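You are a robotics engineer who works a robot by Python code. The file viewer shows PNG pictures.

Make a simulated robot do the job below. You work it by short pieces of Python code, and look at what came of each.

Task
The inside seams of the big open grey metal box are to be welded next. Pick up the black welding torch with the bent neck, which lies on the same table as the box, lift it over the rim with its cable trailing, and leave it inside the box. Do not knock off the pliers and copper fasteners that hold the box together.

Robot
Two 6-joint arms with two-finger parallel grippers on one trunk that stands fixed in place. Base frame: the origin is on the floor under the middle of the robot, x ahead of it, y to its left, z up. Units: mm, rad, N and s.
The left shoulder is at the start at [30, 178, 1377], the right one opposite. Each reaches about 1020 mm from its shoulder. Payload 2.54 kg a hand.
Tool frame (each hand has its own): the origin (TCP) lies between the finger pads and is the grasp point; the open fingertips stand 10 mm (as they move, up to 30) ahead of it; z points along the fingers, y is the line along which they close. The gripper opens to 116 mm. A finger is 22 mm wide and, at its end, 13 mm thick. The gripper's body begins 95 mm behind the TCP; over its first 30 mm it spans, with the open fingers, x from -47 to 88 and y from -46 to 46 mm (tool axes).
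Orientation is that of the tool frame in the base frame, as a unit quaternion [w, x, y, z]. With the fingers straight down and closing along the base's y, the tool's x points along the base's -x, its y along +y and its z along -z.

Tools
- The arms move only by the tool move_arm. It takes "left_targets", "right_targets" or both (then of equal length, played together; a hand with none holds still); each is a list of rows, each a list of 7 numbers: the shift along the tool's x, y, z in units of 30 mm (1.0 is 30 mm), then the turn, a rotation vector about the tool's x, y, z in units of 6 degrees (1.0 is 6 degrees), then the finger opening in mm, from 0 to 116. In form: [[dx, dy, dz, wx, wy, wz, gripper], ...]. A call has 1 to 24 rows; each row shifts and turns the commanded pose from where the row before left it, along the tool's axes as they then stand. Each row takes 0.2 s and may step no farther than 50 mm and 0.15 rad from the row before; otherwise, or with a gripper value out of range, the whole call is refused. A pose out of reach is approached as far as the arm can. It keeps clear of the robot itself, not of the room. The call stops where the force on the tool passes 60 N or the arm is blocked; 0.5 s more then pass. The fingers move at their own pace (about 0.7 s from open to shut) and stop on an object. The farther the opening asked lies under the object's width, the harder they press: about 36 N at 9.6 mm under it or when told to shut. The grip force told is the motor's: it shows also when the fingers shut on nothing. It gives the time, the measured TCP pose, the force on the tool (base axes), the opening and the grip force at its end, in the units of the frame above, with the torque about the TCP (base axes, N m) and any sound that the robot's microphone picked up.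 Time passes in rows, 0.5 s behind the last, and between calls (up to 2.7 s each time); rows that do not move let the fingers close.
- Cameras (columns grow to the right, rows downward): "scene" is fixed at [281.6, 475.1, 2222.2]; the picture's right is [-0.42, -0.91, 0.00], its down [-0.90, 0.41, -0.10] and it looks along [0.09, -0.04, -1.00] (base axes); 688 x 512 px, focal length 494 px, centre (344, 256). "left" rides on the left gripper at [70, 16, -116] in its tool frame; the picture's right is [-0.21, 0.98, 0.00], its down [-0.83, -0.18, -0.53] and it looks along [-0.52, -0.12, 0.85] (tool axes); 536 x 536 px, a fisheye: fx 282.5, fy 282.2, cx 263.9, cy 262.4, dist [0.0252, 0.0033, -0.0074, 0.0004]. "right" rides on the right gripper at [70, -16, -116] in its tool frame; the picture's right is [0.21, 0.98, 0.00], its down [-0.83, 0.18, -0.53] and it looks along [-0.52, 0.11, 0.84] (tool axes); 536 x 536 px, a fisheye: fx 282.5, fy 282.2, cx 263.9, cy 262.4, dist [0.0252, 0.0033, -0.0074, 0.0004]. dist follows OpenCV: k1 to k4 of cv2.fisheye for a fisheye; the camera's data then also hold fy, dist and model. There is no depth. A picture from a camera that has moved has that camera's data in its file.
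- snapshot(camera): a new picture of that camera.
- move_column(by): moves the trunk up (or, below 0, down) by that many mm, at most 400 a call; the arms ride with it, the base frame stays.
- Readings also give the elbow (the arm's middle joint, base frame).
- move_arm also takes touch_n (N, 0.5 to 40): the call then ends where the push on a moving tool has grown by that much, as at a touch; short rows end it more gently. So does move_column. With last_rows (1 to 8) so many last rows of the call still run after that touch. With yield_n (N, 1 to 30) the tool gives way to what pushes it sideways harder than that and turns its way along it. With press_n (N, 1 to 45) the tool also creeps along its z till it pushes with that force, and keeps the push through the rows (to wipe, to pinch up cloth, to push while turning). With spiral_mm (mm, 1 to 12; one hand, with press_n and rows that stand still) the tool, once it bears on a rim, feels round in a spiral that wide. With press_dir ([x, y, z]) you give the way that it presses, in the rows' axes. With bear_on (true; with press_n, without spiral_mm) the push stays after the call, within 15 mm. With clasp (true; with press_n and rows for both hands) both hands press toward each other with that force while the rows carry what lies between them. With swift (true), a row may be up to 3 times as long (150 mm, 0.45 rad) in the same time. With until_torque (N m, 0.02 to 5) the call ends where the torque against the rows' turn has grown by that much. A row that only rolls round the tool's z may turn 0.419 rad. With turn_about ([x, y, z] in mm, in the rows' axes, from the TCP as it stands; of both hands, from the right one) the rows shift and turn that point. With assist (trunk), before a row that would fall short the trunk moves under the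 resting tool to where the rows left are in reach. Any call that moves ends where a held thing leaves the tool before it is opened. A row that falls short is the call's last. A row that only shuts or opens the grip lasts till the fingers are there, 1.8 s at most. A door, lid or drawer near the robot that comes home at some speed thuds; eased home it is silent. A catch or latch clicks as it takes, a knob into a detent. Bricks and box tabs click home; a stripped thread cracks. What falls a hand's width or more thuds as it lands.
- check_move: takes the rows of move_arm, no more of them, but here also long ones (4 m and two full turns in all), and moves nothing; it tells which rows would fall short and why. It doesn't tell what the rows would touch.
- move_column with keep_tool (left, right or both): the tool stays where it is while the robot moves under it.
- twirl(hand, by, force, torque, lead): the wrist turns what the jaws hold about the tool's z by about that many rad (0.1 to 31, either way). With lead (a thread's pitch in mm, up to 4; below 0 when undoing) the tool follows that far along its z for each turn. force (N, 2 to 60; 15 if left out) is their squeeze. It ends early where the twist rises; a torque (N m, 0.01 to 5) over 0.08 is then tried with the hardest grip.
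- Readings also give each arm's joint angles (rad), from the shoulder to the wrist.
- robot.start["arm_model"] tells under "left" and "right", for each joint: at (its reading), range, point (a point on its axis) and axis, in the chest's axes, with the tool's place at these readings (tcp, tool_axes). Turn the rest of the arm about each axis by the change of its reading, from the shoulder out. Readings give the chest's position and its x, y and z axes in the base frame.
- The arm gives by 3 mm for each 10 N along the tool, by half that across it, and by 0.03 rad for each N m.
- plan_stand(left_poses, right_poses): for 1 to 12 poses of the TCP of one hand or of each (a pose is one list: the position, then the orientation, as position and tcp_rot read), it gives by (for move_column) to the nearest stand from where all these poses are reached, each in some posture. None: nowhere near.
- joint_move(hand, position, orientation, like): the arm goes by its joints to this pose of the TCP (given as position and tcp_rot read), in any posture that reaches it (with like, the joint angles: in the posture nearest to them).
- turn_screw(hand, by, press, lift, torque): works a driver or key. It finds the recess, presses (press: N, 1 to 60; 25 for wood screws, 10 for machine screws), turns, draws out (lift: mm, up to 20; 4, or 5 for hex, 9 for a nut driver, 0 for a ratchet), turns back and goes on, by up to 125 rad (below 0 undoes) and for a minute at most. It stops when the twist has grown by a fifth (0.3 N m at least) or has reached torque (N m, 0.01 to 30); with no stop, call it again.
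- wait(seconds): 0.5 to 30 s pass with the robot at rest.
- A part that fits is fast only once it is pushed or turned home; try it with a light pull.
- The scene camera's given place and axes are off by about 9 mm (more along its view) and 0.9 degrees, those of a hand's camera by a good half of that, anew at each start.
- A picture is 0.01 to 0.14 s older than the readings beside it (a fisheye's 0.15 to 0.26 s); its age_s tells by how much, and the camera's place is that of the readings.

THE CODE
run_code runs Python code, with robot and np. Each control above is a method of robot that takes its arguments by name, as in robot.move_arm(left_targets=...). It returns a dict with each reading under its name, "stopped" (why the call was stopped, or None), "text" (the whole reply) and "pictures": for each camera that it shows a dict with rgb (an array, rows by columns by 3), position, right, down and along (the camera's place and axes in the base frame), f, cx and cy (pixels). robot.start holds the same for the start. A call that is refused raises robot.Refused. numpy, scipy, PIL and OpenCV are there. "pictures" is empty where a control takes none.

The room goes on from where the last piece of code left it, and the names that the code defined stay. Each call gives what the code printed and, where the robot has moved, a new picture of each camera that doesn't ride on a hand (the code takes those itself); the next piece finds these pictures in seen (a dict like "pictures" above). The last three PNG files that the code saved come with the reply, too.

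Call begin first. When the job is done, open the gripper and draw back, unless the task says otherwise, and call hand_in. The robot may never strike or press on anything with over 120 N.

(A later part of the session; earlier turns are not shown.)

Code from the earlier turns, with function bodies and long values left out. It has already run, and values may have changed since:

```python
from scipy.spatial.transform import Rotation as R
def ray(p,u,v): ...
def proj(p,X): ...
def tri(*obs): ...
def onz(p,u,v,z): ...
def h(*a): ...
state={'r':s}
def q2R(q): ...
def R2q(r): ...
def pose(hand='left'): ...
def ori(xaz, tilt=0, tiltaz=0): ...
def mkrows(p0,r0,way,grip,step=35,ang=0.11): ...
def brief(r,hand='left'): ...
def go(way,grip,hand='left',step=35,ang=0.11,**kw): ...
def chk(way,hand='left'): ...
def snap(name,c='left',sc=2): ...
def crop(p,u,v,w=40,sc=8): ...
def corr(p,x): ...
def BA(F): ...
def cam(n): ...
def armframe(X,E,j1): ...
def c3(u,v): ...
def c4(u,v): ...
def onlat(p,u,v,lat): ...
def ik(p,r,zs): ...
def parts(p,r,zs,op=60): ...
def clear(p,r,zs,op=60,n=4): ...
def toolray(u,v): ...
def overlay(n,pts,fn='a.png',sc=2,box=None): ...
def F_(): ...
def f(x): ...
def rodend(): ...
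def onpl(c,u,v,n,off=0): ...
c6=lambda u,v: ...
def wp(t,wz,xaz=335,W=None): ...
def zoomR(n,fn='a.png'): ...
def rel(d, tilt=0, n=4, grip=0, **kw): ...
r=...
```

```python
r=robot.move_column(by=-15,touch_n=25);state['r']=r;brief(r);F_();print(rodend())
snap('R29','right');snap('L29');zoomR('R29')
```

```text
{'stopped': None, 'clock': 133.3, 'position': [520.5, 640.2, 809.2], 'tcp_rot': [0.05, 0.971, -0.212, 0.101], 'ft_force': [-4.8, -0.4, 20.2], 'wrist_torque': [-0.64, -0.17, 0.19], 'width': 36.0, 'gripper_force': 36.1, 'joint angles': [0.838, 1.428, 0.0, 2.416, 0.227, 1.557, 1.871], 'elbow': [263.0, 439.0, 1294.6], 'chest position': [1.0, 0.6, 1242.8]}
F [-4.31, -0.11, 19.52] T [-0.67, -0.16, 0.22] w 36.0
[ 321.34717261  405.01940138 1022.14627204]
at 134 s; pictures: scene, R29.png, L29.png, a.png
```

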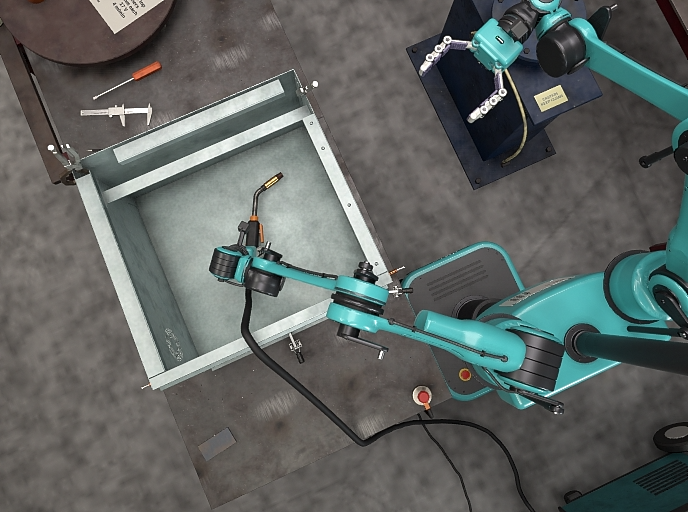

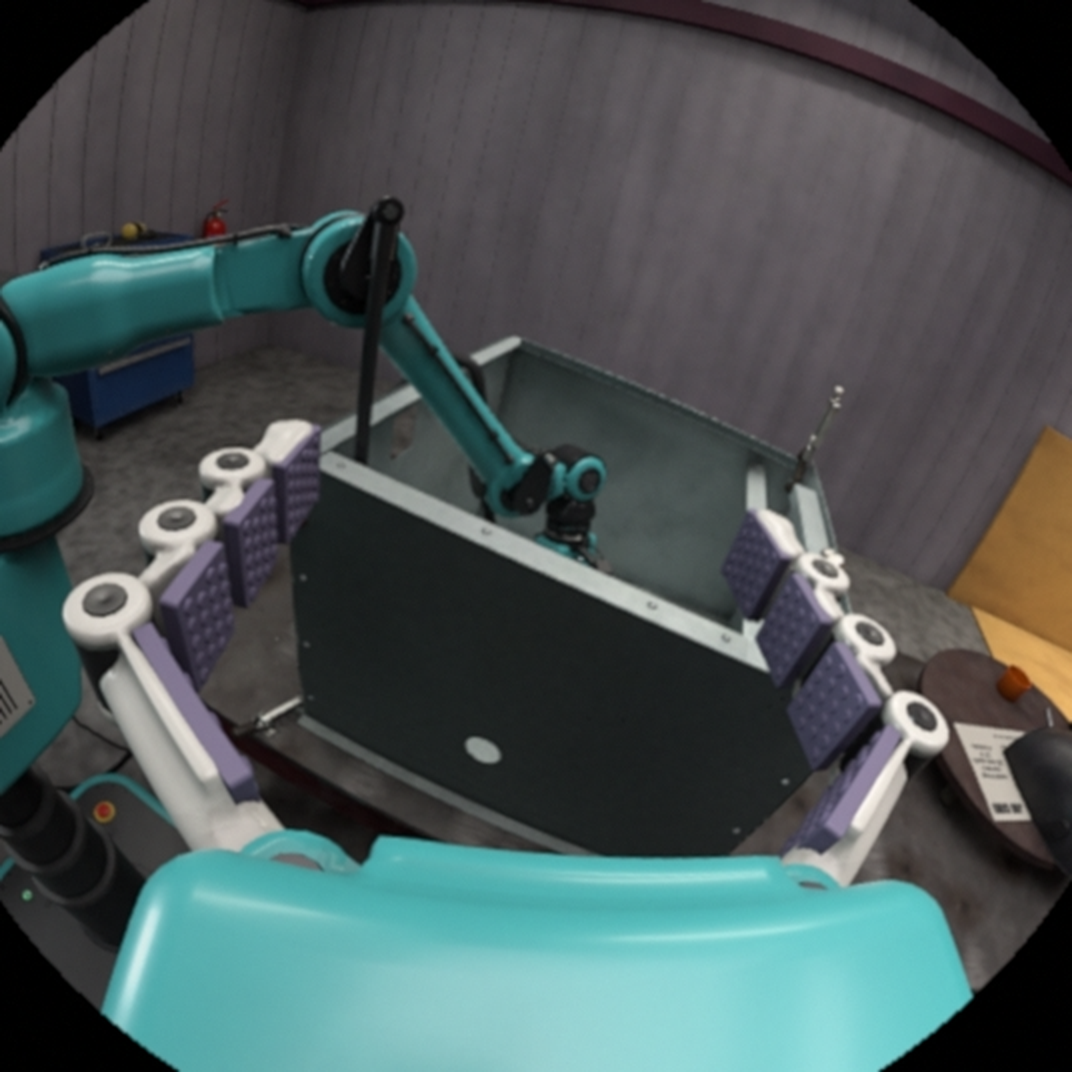

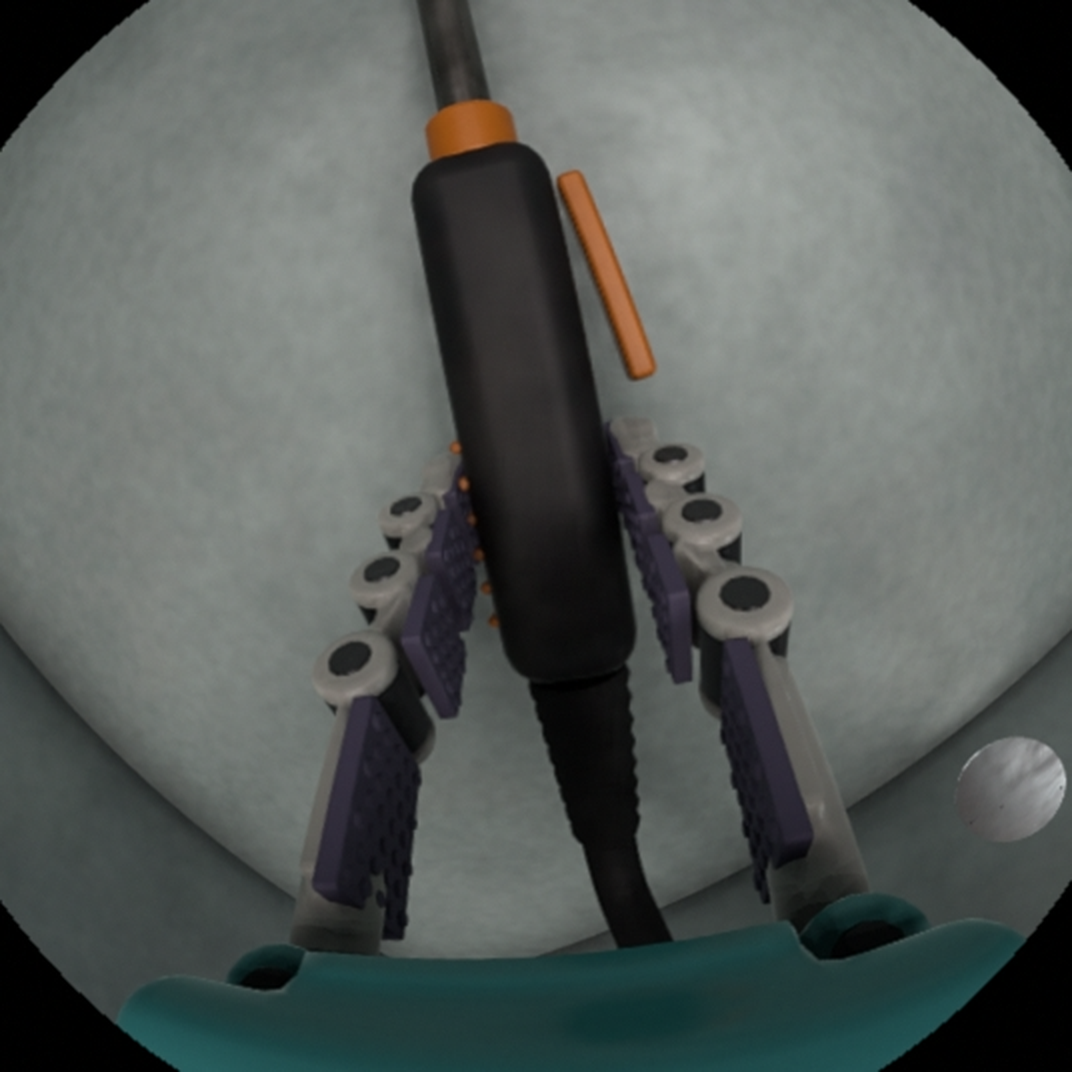

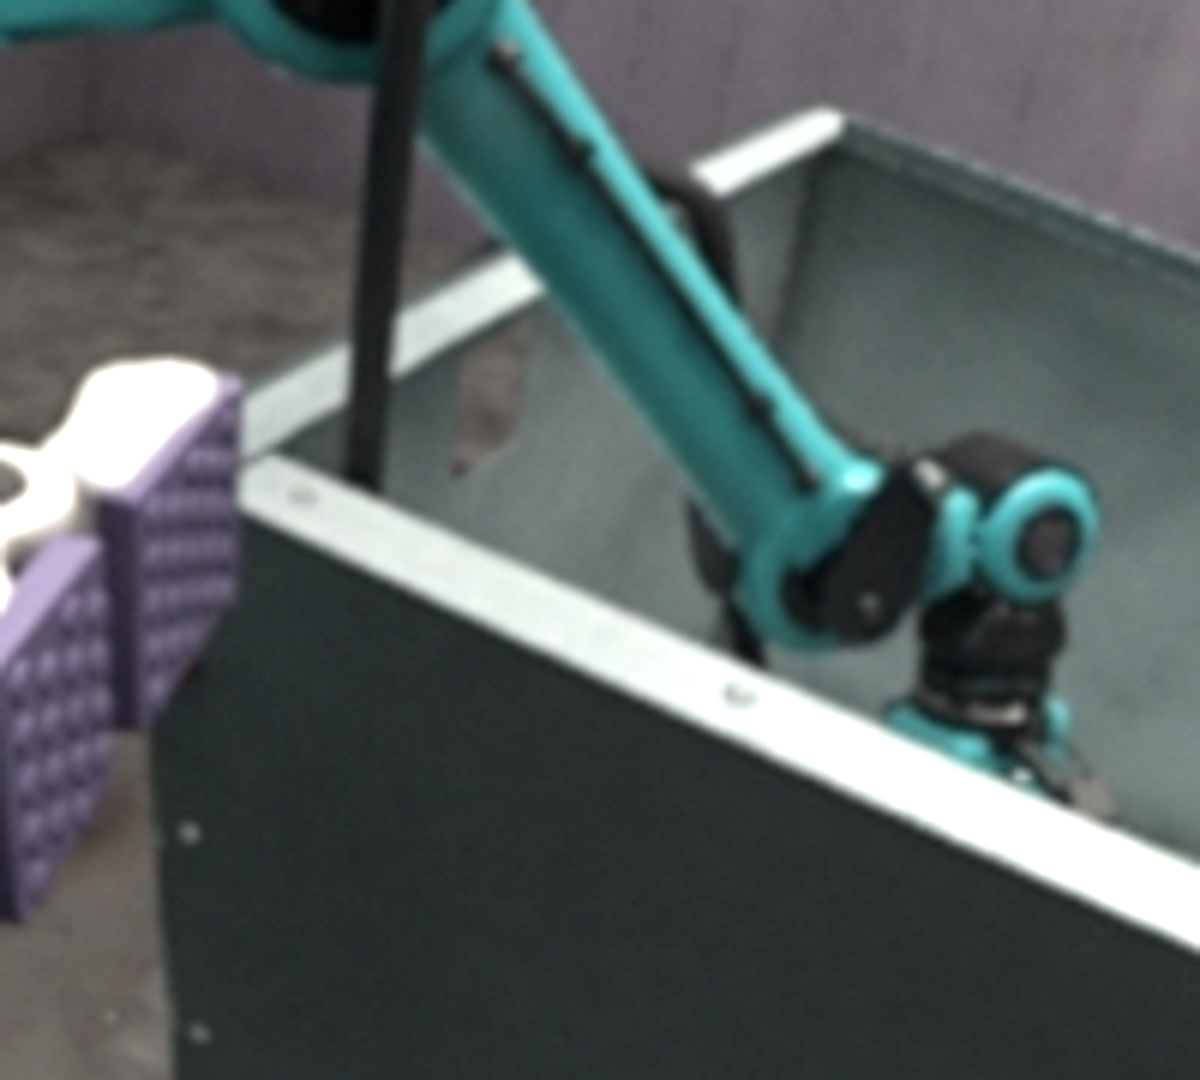

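```python
r=rel((4.4,-4,0),0,n=4,touch_n=12);F_();print(rodend())
r=robot.move_column(by=-12,touch_n=12);state['r']=r;brief(r);F_();print(rodend())
snap('L30')
```

```text
{'stopped': None, 'clock': 135.6, 'position': [523.4, 637.5, 810.0], 'tcp_rot': [0.05, 0.971, -0.211, 0.099], 'ft_force': [-6.7, 2.3, 18.6], 'wrist_torque': [-0.64, -0.1, 0.26], 'width': 36.0, 'gripper_force': 36.9, 'joint angles': [0.831, 1.426, 0.0, 2.412, 0.223, 1.557, 1.88], 'elbow': [267.6, 436.9, 1293.5], "left joints allow a turn about the tool's z of": [4.887, -1.047], 'chest position': [0.9, 1.0, 1242.7]}
  > left joints allow a turn about the tool's z of: [4.887, -1.047]
F [-6.92, 2.28, 18.12] T [-0.61, -0.08, 0.21] w 36.0
[ 325.30788086  404.51180703 1023.64627204]
{'stopped': None, 'clock': 138.2, 'position': [524.2, 636.8, 797.7], 'tcp_rot': [0.048, 0.97, -0.214, 0.101], 'ft_force': [-7.5, 1.8, 17.0], 'wrist_torque': [-0.51, -0.19, 0.04], 'width': 35.2, 'gripper_force': 35.9, 'joint angles': [0.831, 1.422, 0.0, 2.419, 0.223, 1.552, 1.874], 'elbow': [264.7, 436.3, 1285.0], 'chest position': [2.4, 0.6, 1229.7]}
F [-6.43, 1.56, 15.63] T [-0.48, -0.25, 0.08] w 35.2
[ 322.7389883   401.79566012 1012.54627204]
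at 139 s; pictures: scene, L30.png
```

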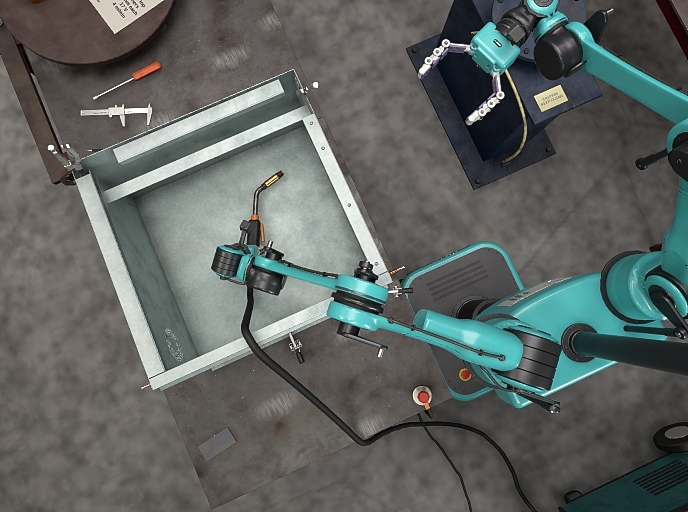

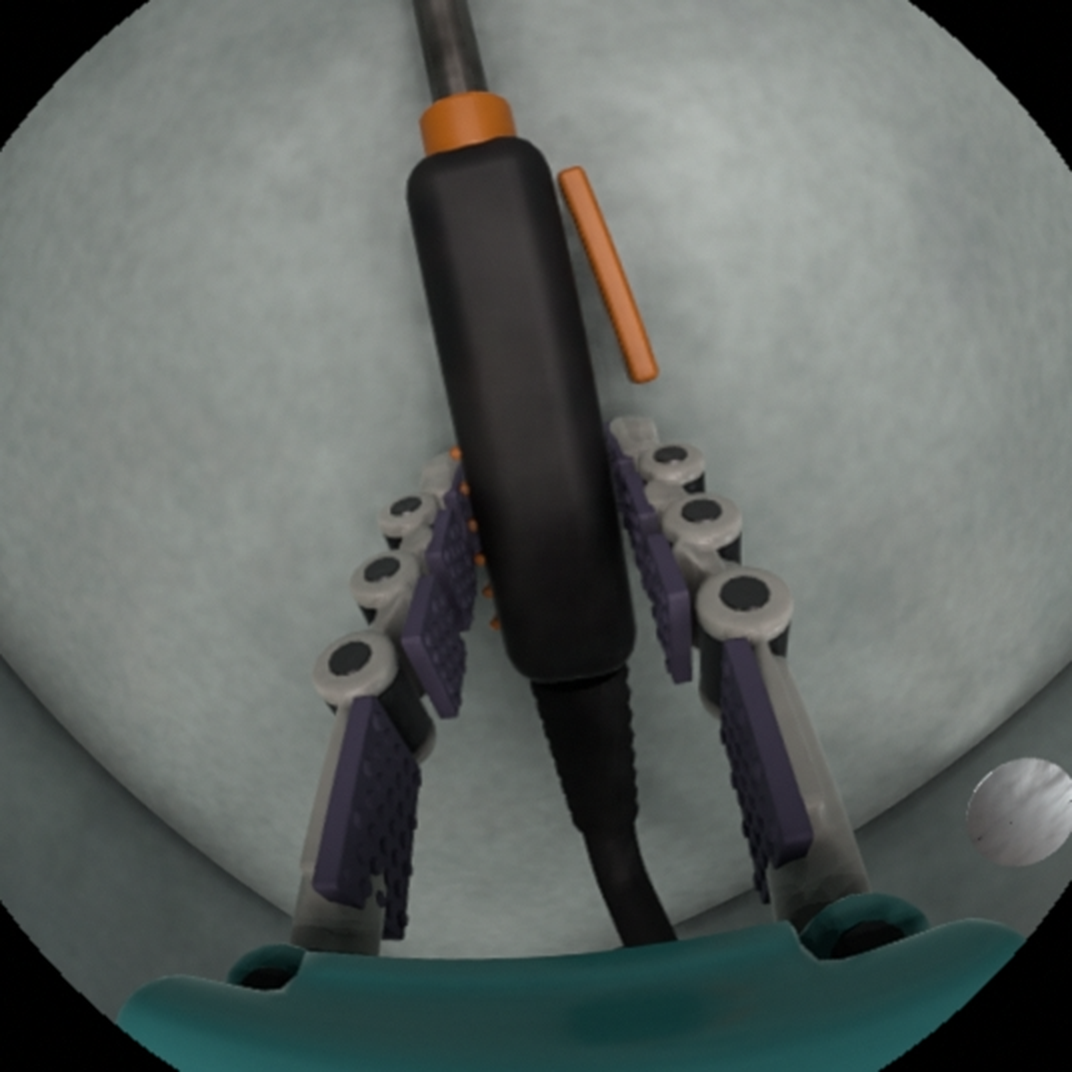

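```python
r=robot.move_column(by=-8,touch_n=12);state['r']=r;brief(r);F_();print(rodend())
r=rel((0,0,9),-11,n=14);F_();print(rodend())
snap('L31');snap('R31','right')
```

```text
{'stopped': 'the force on the tool changed by as much as was asked; the commanded pose is now the measured one', 'clock': 140.8, 'position': [525.5, 636.4, 795.2], 'tcp_rot': [0.054, 0.971, -0.214, 0.096], 'ft_force': [-1.0, -0.9, 2.6], 'wrist_torque': [-0.07, 0.31, -0.14], 'width': 35.2, 'gripper_force': 36.1, 'joint angles': [0.831, 1.407, 0.0, 2.407, 0.22, 1.564, 1.876], 'elbow': [265.8, 435.3, 1283.4], 'chest position': [4.0, 2.9, 1221.4]}
  > stopped: the force on the tool changed by as much as was asked; the commanded pose is now the measured one
F [-0.82, -1.34, 1.62] T [0.0, 0.28, -0.1] w 35.2
[ 322.8389883   398.49566012 1008.84627204]
{'stopped': None, 'clock': 145.3, 'position': [483.2, 656.5, 800.2], 'tcp_rot': [0.034, 0.977, -0.212, 0.013], 'ft_force': [1.3, -1.1, -1.6], 'wrist_torque': [-0.34, -0.48, 0.14], 'width': 35.2, 'gripper_force': 35.8, 'joint angles': [0.836, 1.377, 0.0, 2.41, 0.058, 1.613, 1.88], 'elbow': [263.0, 433.8, 1293.1], "left joints allow a turn about the tool's z of": [4.887, -1.047], 'chest position': [3.9, 3.1, 1221.6]}
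  > left joints allow a turn about the tool's z of: [4.887, -1.047]
F [1.05, 0.23, -0.12] T [-0.29, -0.44, 0.12] w 35.2
[ 321.2107838   399.58628515 1020.64627204]
at 146 s; pictures: scene, L31.png, R31.png
```

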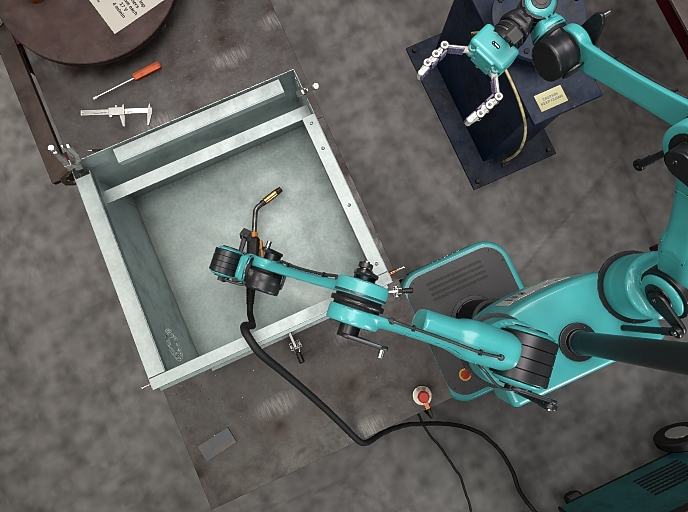

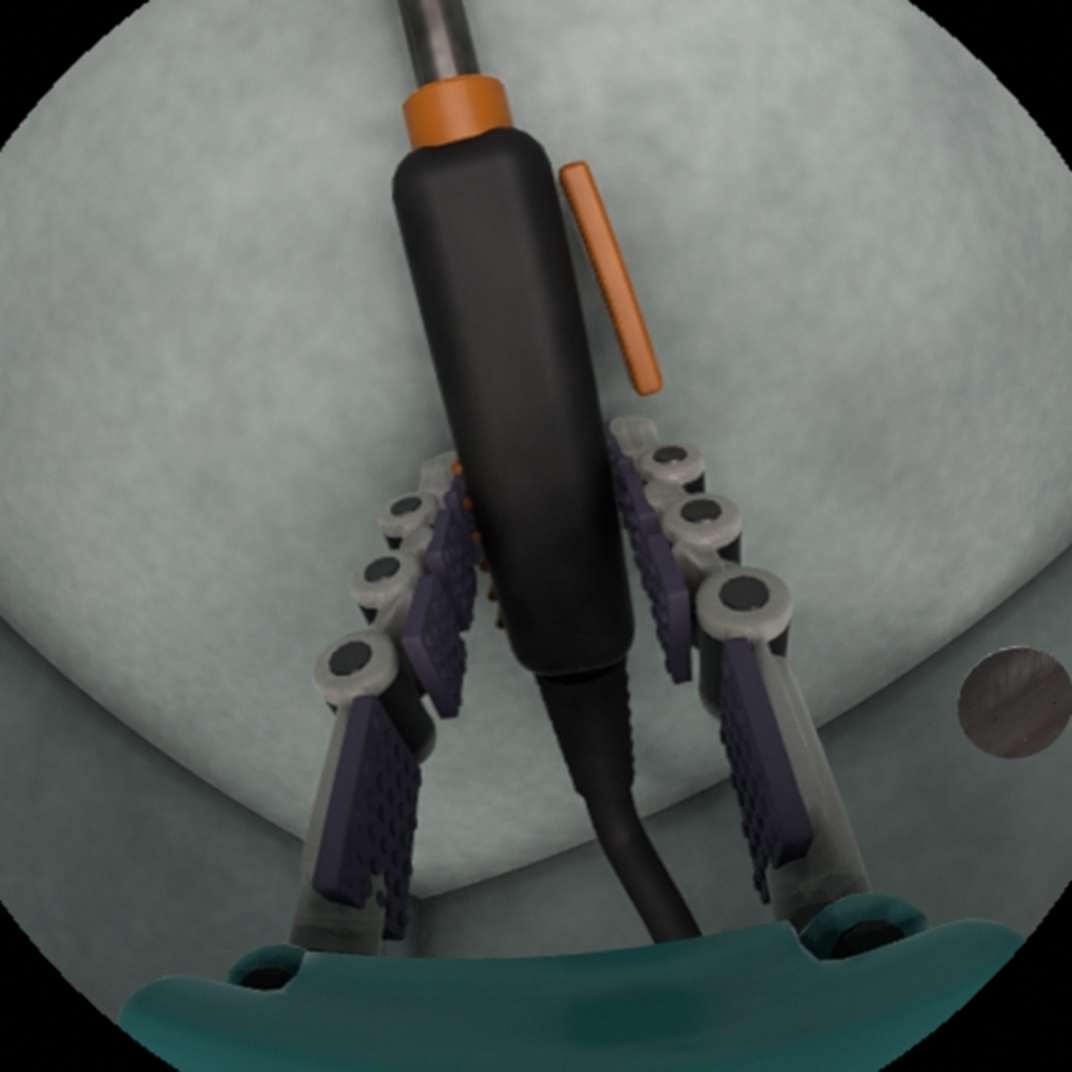

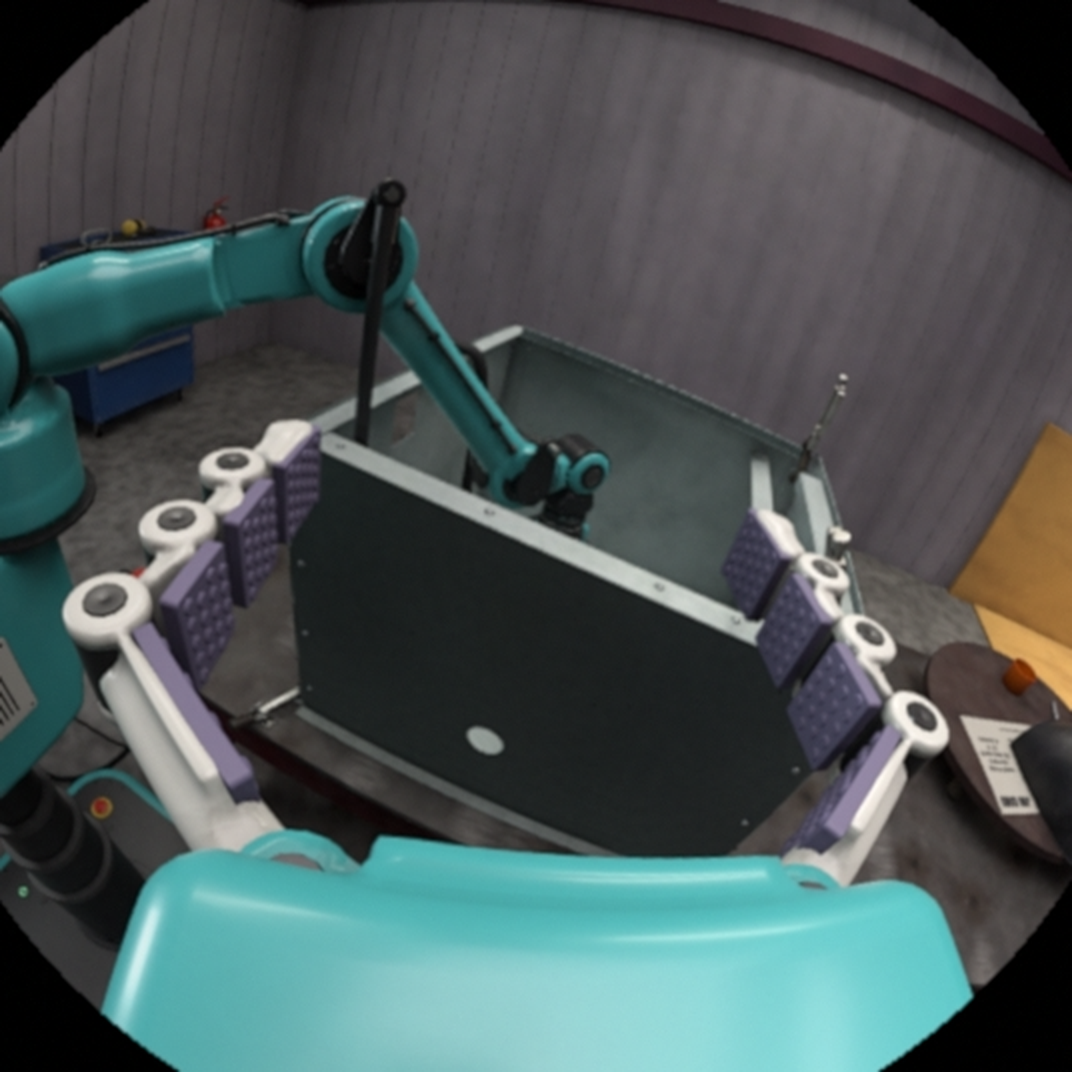

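```python
pp,rr_=pose();W=pp-rr_.apply([0,0,245]);print(W,rr_.apply([0,0,1]))
W2=W+[2.5,-2.5,0];o=ori(335.5,1,335.5)
r=go([(W2+o.apply([0,0,245]),o)],0,step=3,ang=0.015);F_();print(rodend())
pp,rr_=pose()
r=go([((pp[0],pp[1],780),rr_)],0,step=1.5,touch_n=10);F_();print(rodend())
snap('L32')
```

```text
[ 480.43715466  673.47411324 1044.3151756 ] [ 0.01168508 -0.06805761 -0.99761296]
{'stopped': None, 'clock': 147.8, 'position': [485.4, 668.0, 798.7], 'tcp_rot': [0.007, 0.977, -0.215, 0.008], 'ft_force': [0.0, -1.7, 1.7], 'wrist_torque': [-0.56, -0.35, -0.07], 'width': 35.2, 'gripper_force': 35.6, 'joint angles': [0.833, 1.379, 0.0, 2.407, 0.024, 1.571, 1.878], 'elbow': [262.9, 435.9, 1289.4], "left joints allow a turn about the tool's z of": [4.887, -1.047], 'chest position': [4.1, 2.0, 1222.1]}
  > left joints allow a turn about the tool's z of: [4.887, -1.047]
F [-0.58, -0.44, 1.78] T [-0.52, -0.31, -0.08] w 35.2
[ 323.67654098  399.92809149 1018.04627204]
{'stopped': "stopped in row 7 (left hand): the force on the tool changed by as much as was asked; the commanded pose now lies on the row's line, as far along as the tool got", 'clock': 150.7, 'position': [486.4, 668.0, 797.3], 'tcp_rot': [0.007, 0.977, -0.215, 0.003], 'ft_force': [0.6, -2.3, 2.4], 'wrist_torque': [-0.25, 0.11, -0.01], 'width': 35.2, 'gripper_force': 36.2, 'joint angles': [0.829, 1.386, 0.0, 2.403, 0.014, 1.574, 1.88], 'elbow': [267.7, 433.7, 1287.3], "left joints allow a turn about the tool's z of": [4.887, -1.047], 'chest position': [4.3, 1.9, 1222.0]}
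  > left joints allow a turn about the tool's z of: [4.887, -1.047]
  > stopped in row 7 (left hand): the force on the tool changed by as much as was asked; the commanded pose now lies on the row's line, as far along as the tool got
F [0.64, -2.23, 1.47] T [-0.34, -0.1, -0.04] w 35.2
[ 326.1389883   398.69566012 1017.34627204]
at 152 s; pictures: scene, L32.png
```

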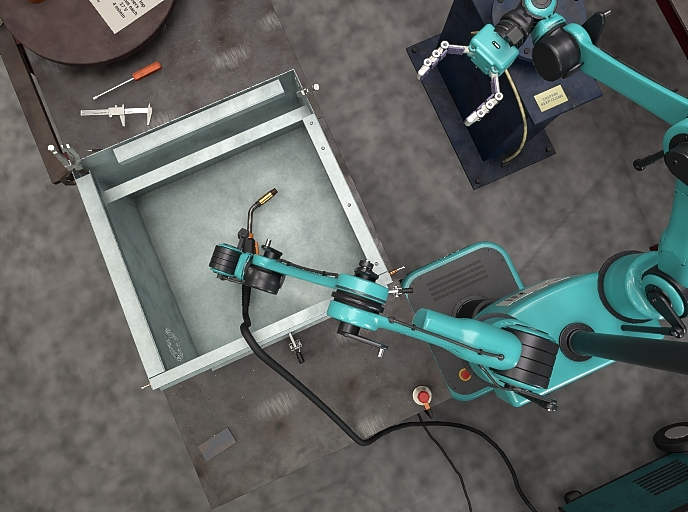

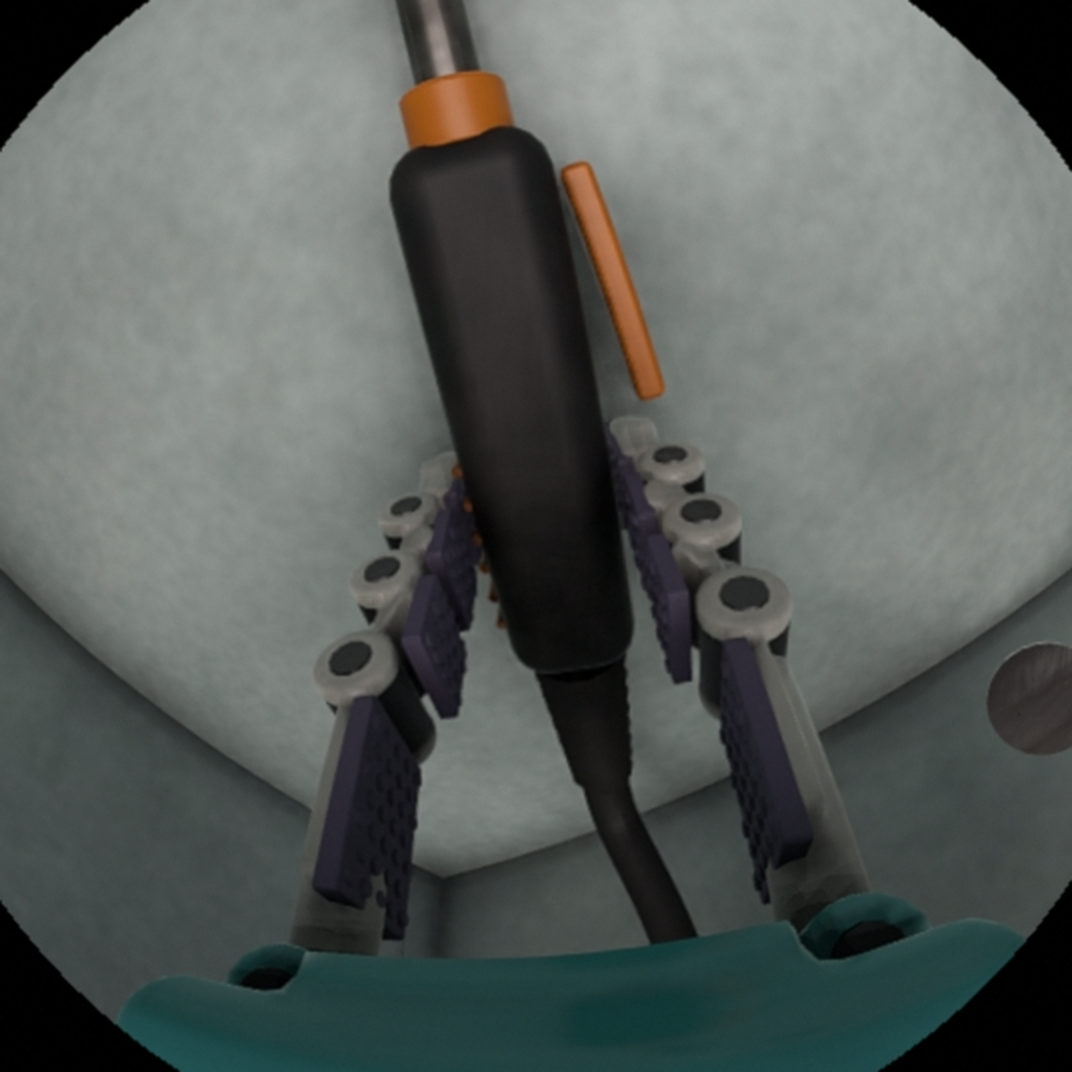

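```python
pp,rr_=pose()
r=go([((pp[0]+2,pp[1]-2,776),rr_)],0,step=1.5,touch_n=30);F_();print(rodend())
snap('L33')
```

```text
{'stopped': "stopped in row 15 (left hand): the force on the tool changed by as much as was asked; the commanded pose now lies on the row's line, as far along as the tool got", 'clock': 155.4, 'position': [484.8, 669.1, 791.6], 'tcp_rot': [0.004, 0.978, -0.21, -0.003], 'ft_force': [-0.4, -1.6, 3.4], 'wrist_torque': [-0.1, 0.28, -0.12], 'width': 35.2, 'gripper_force': 35.8, 'joint angles': [0.826, 1.403, 0.0, 2.407, 0.002, 1.58, 1.892], 'elbow': [266.0, 437.5, 1283.3], "left joints allow a turn about the tool's z of": [4.887, -1.047], 'chest position': [3.6, 2.3, 1221.5]}
  > left joints allow a turn about the tool's z of: [4.887, -1.047]
  > stopped in row 15 (left hand): the force on the tool changed by as much as was asked; the commanded pose now lies on the row's line, as far along as the tool got
F [-0.6, -2.12, 3.11] T [-0.07, 0.34, 0.13] w 35.2
[ 323.86574184  402.70589769 1010.84627204]
at 156 s; pictures: scene, L33.png
```

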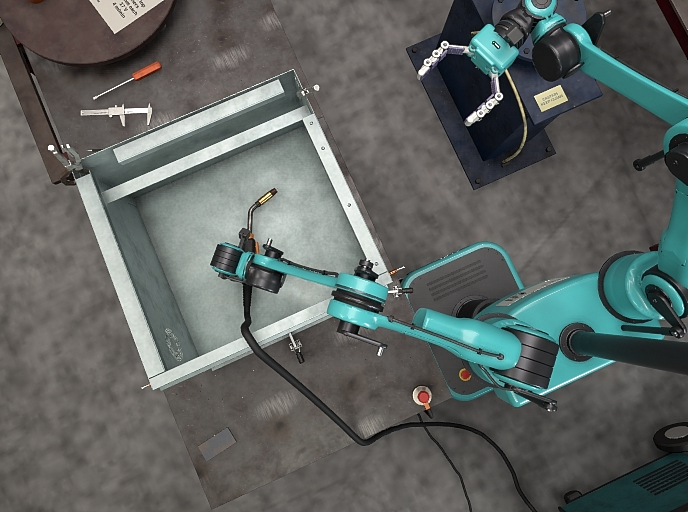

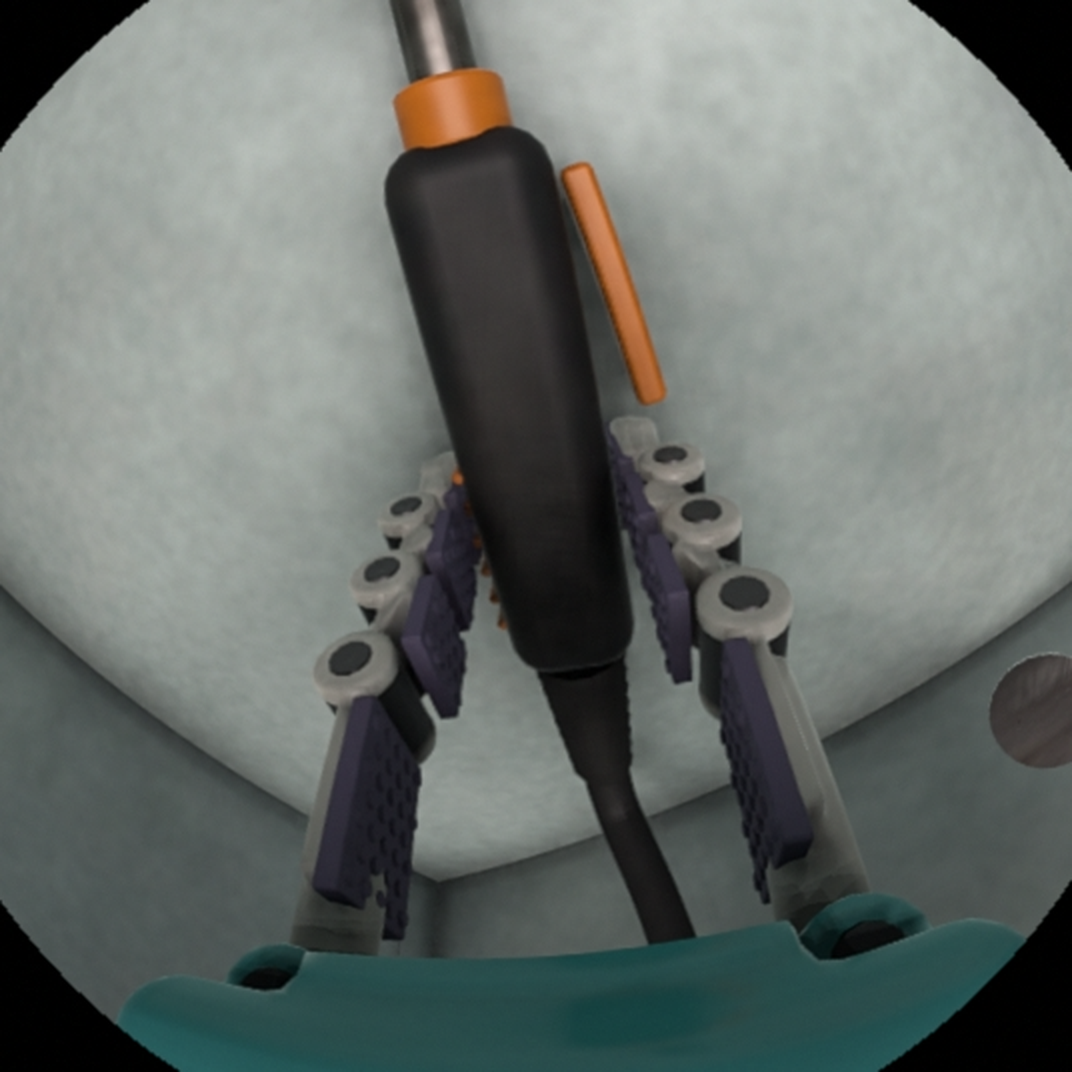

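```python
r=rel((0,0,-2),-8,n=12,touch_n=15);F_();print(rodend())
pp,rr_=pose()
r=go([((pp[0],pp[1],779),rr_)],0,step=1.5,touch_n=14);F_();print(rodend())
snap('L34')
```

```text
{'stopped': None, 'clock': 159.3, 'position': [455.5, 682.3, 791.1], 'tcp_rot': [-0.01, 0.976, -0.211, -0.056], 'ft_force': [2.0, -2.8, 2.1], 'wrist_torque': [-0.45, -0.45, 0.2], 'width': 35.2, 'gripper_force': 35.8, 'joint angles': [0.831, 1.4, 0.0, 2.417, -0.108, 1.606, 1.883], 'elbow': [263.1, 435.0, 1284.2], "left joints allow a turn about the tool's z of": [4.887, -1.047], 'chest position': [3.9, 2.7, 1221.7]}
  > left joints allow a turn about the tool's z of: [4.887, -1.047]
F [3.05, -1.18, 3.1] T [-0.42, -0.47, 0.23] w 35.2
[ 321.20788086  400.61180703 1011.74627204]
{'stopped': "stopped in row 8 (left hand): the force on the tool changed by as much as was asked; the commanded pose now lies on the row's line, as far along as the tool got", 'clock': 162.4, 'position': [455.1, 682.3, 789.9], 'tcp_rot': [-0.011, 0.975, -0.21, -0.066], 'ft_force': [1.2, -2.0, 2.2], 'wrist_torque': [-0.12, 0.13, 0.07], 'width': 35.2, 'gripper_force': 36.5, 'joint angles': [0.826, 1.41, 0.0, 2.409, -0.122, 1.616, 1.888], 'elbow': [268.9, 431.6, 1281.7], "left joints allow a turn about the tool's z of": [4.887, -1.047], 'chest position': [3.7, 2.5, 1221.6]}
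  > left joints allow a turn about the tool's z of: [4.887, -1.047]
  > stopped in row 8 (left hand): the force on the tool changed by as much as was asked; the commanded pose now lies on the row's line, as far along as the tool got
F [0.6, -2.14, 3.08] T [-0.21, 0.03, 0.17] w 35.2
[ 326.83521426  396.92169868 1009.24627204]
at 163 s; pictures: scene, L34.png
```

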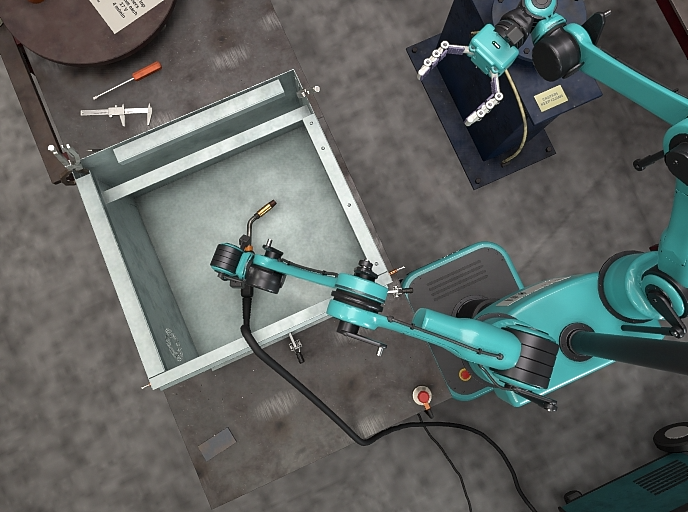

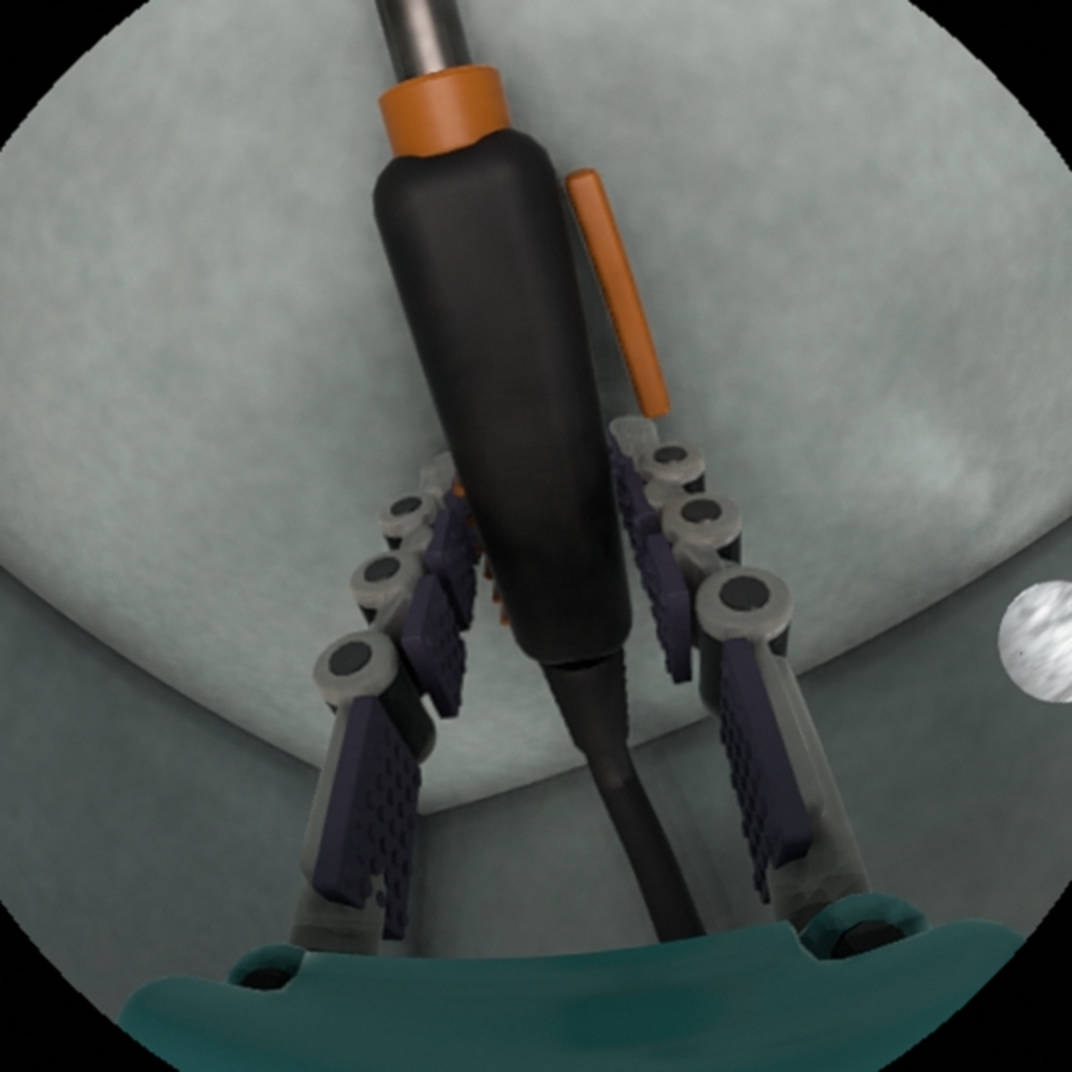

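```python
r=robot.move_arm(left_targets=[[0,0,0,0,0,0,84]]*4);state['r']=r;brief(r);F_()
snap('L35')
```

```text
{'stopped': None, 'clock': 165.6, 'position': [455.7, 682.4, 790.6], 'tcp_rot': [-0.008, 0.975, -0.211, -0.068], 'ft_force': [0.1, 0.3, 0.5], 'mean force': [-0.23, -0.07, -0.27], 'wrist_torque': [0.01, 0.03, 0.01], 'width': 84.0, 'gripper_force': 0.1, 'joint angles': [0.826, 1.412, 0.0, 2.402, -0.124, 1.621, 1.888], 'elbow': [266.3, 435.9, 1279.5], "left joints allow a turn about the tool's z of": [4.887, -1.047], 'chest position': [4.5, 2.3, 1222.0]}
  > left joints allow a turn about the tool's z of: [4.887, -1.047]
F [-0.01, 0.15, 0.17] T [-0.03, -0.02, 0.02] w 84.0
at 167 s; pictures: scene, L35.png
```

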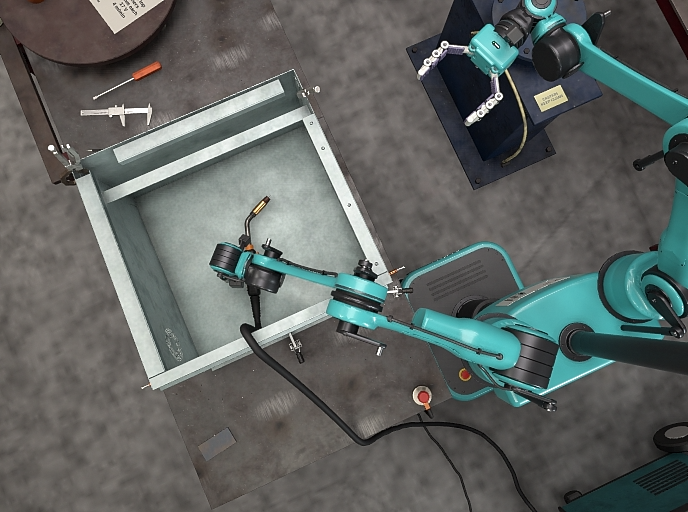

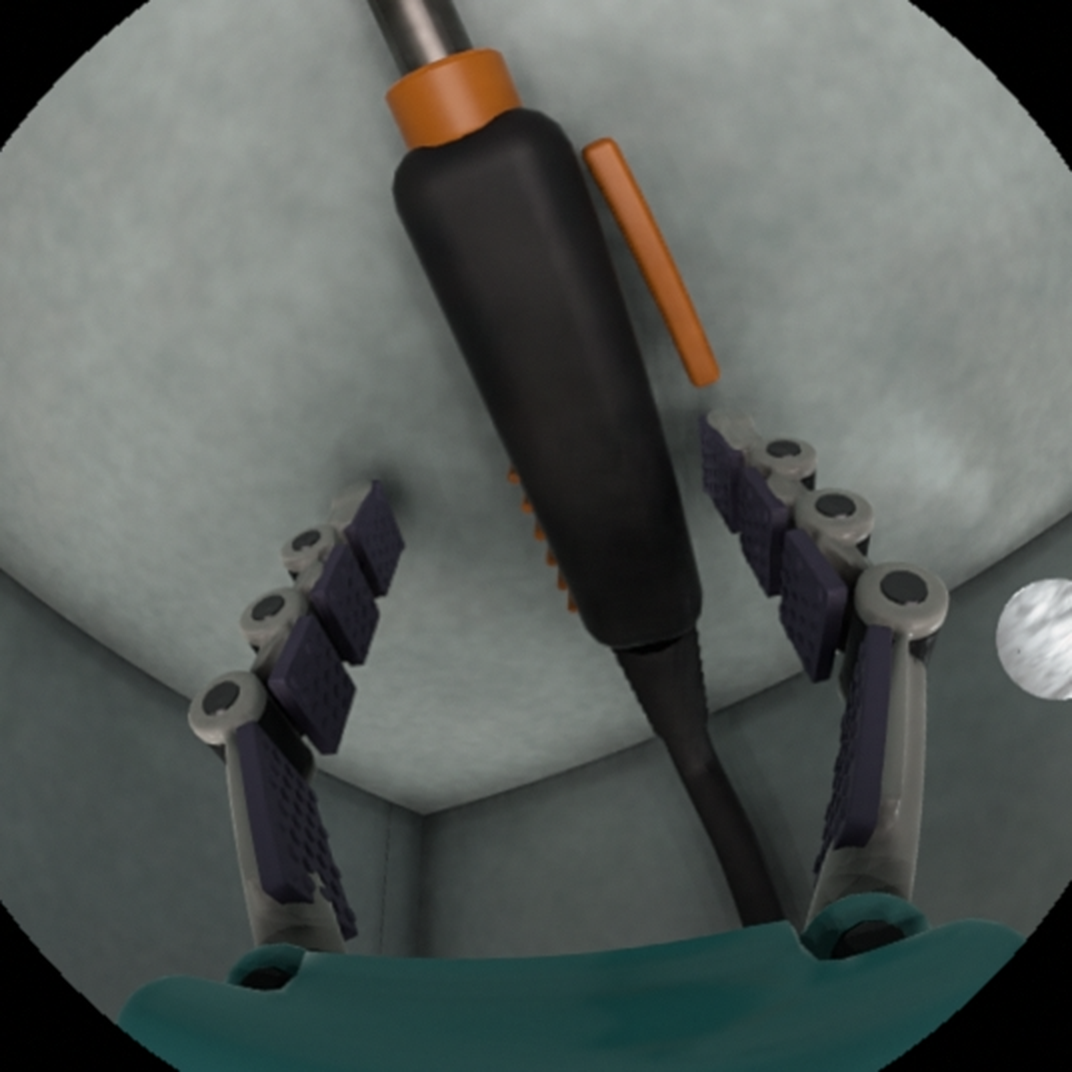

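```python
r=robot.move_column(by=90,touch_n=8);state['r']=r;brief(r);print(rodend())
snap('L36')
if not r['stopped']:
    r=robot.move_column(by=165,touch_n=8);state['r']=r;brief(r);print(rodend())
snap('L37');snap('R37','right')
```

```text
{'stopped': None, 'clock': 172.8, 'position': [456.7, 682.2, 881.6], 'tcp_rot': [-0.008, 0.975, -0.211, -0.068], 'ft_force': [-1.1, 0.4, 0.8], 'wrist_torque': [0.0, -0.01, -0.02], 'width': 84.0, 'gripper_force': 0.0, 'joint angles': [0.826, 1.403, 0.0, 2.402, -0.124, 1.621, 1.887], 'elbow': [264.7, 435.5, 1370.6], 'chest position': [4.8, 2.7, 1309.5]}
[ 322.63521426  400.82169868 1098.14627204]
{'stopped': None, 'clock': 183.7, 'position': [455.4, 682.3, 1045.7], 'tcp_rot': [-0.008, 0.975, -0.211, -0.068], 'ft_force': [-0.2, 0.2, 0.5], 'wrist_torque': [-0.03, 0.0, 0.01], 'width': 84.0, 'gripper_force': 0.0, 'joint angles': [0.826, 1.405, 0.0, 2.405, -0.124, 1.621, 1.887], 'elbow': [267.1, 432.1, 1532.5], 'chest position': [4.9, 2.7, 1475.8]}
[ 325.03521426  397.42169868 1260.04627204]
at 184 s; pictures: scene, L36.png, L37.png, R37.png
```

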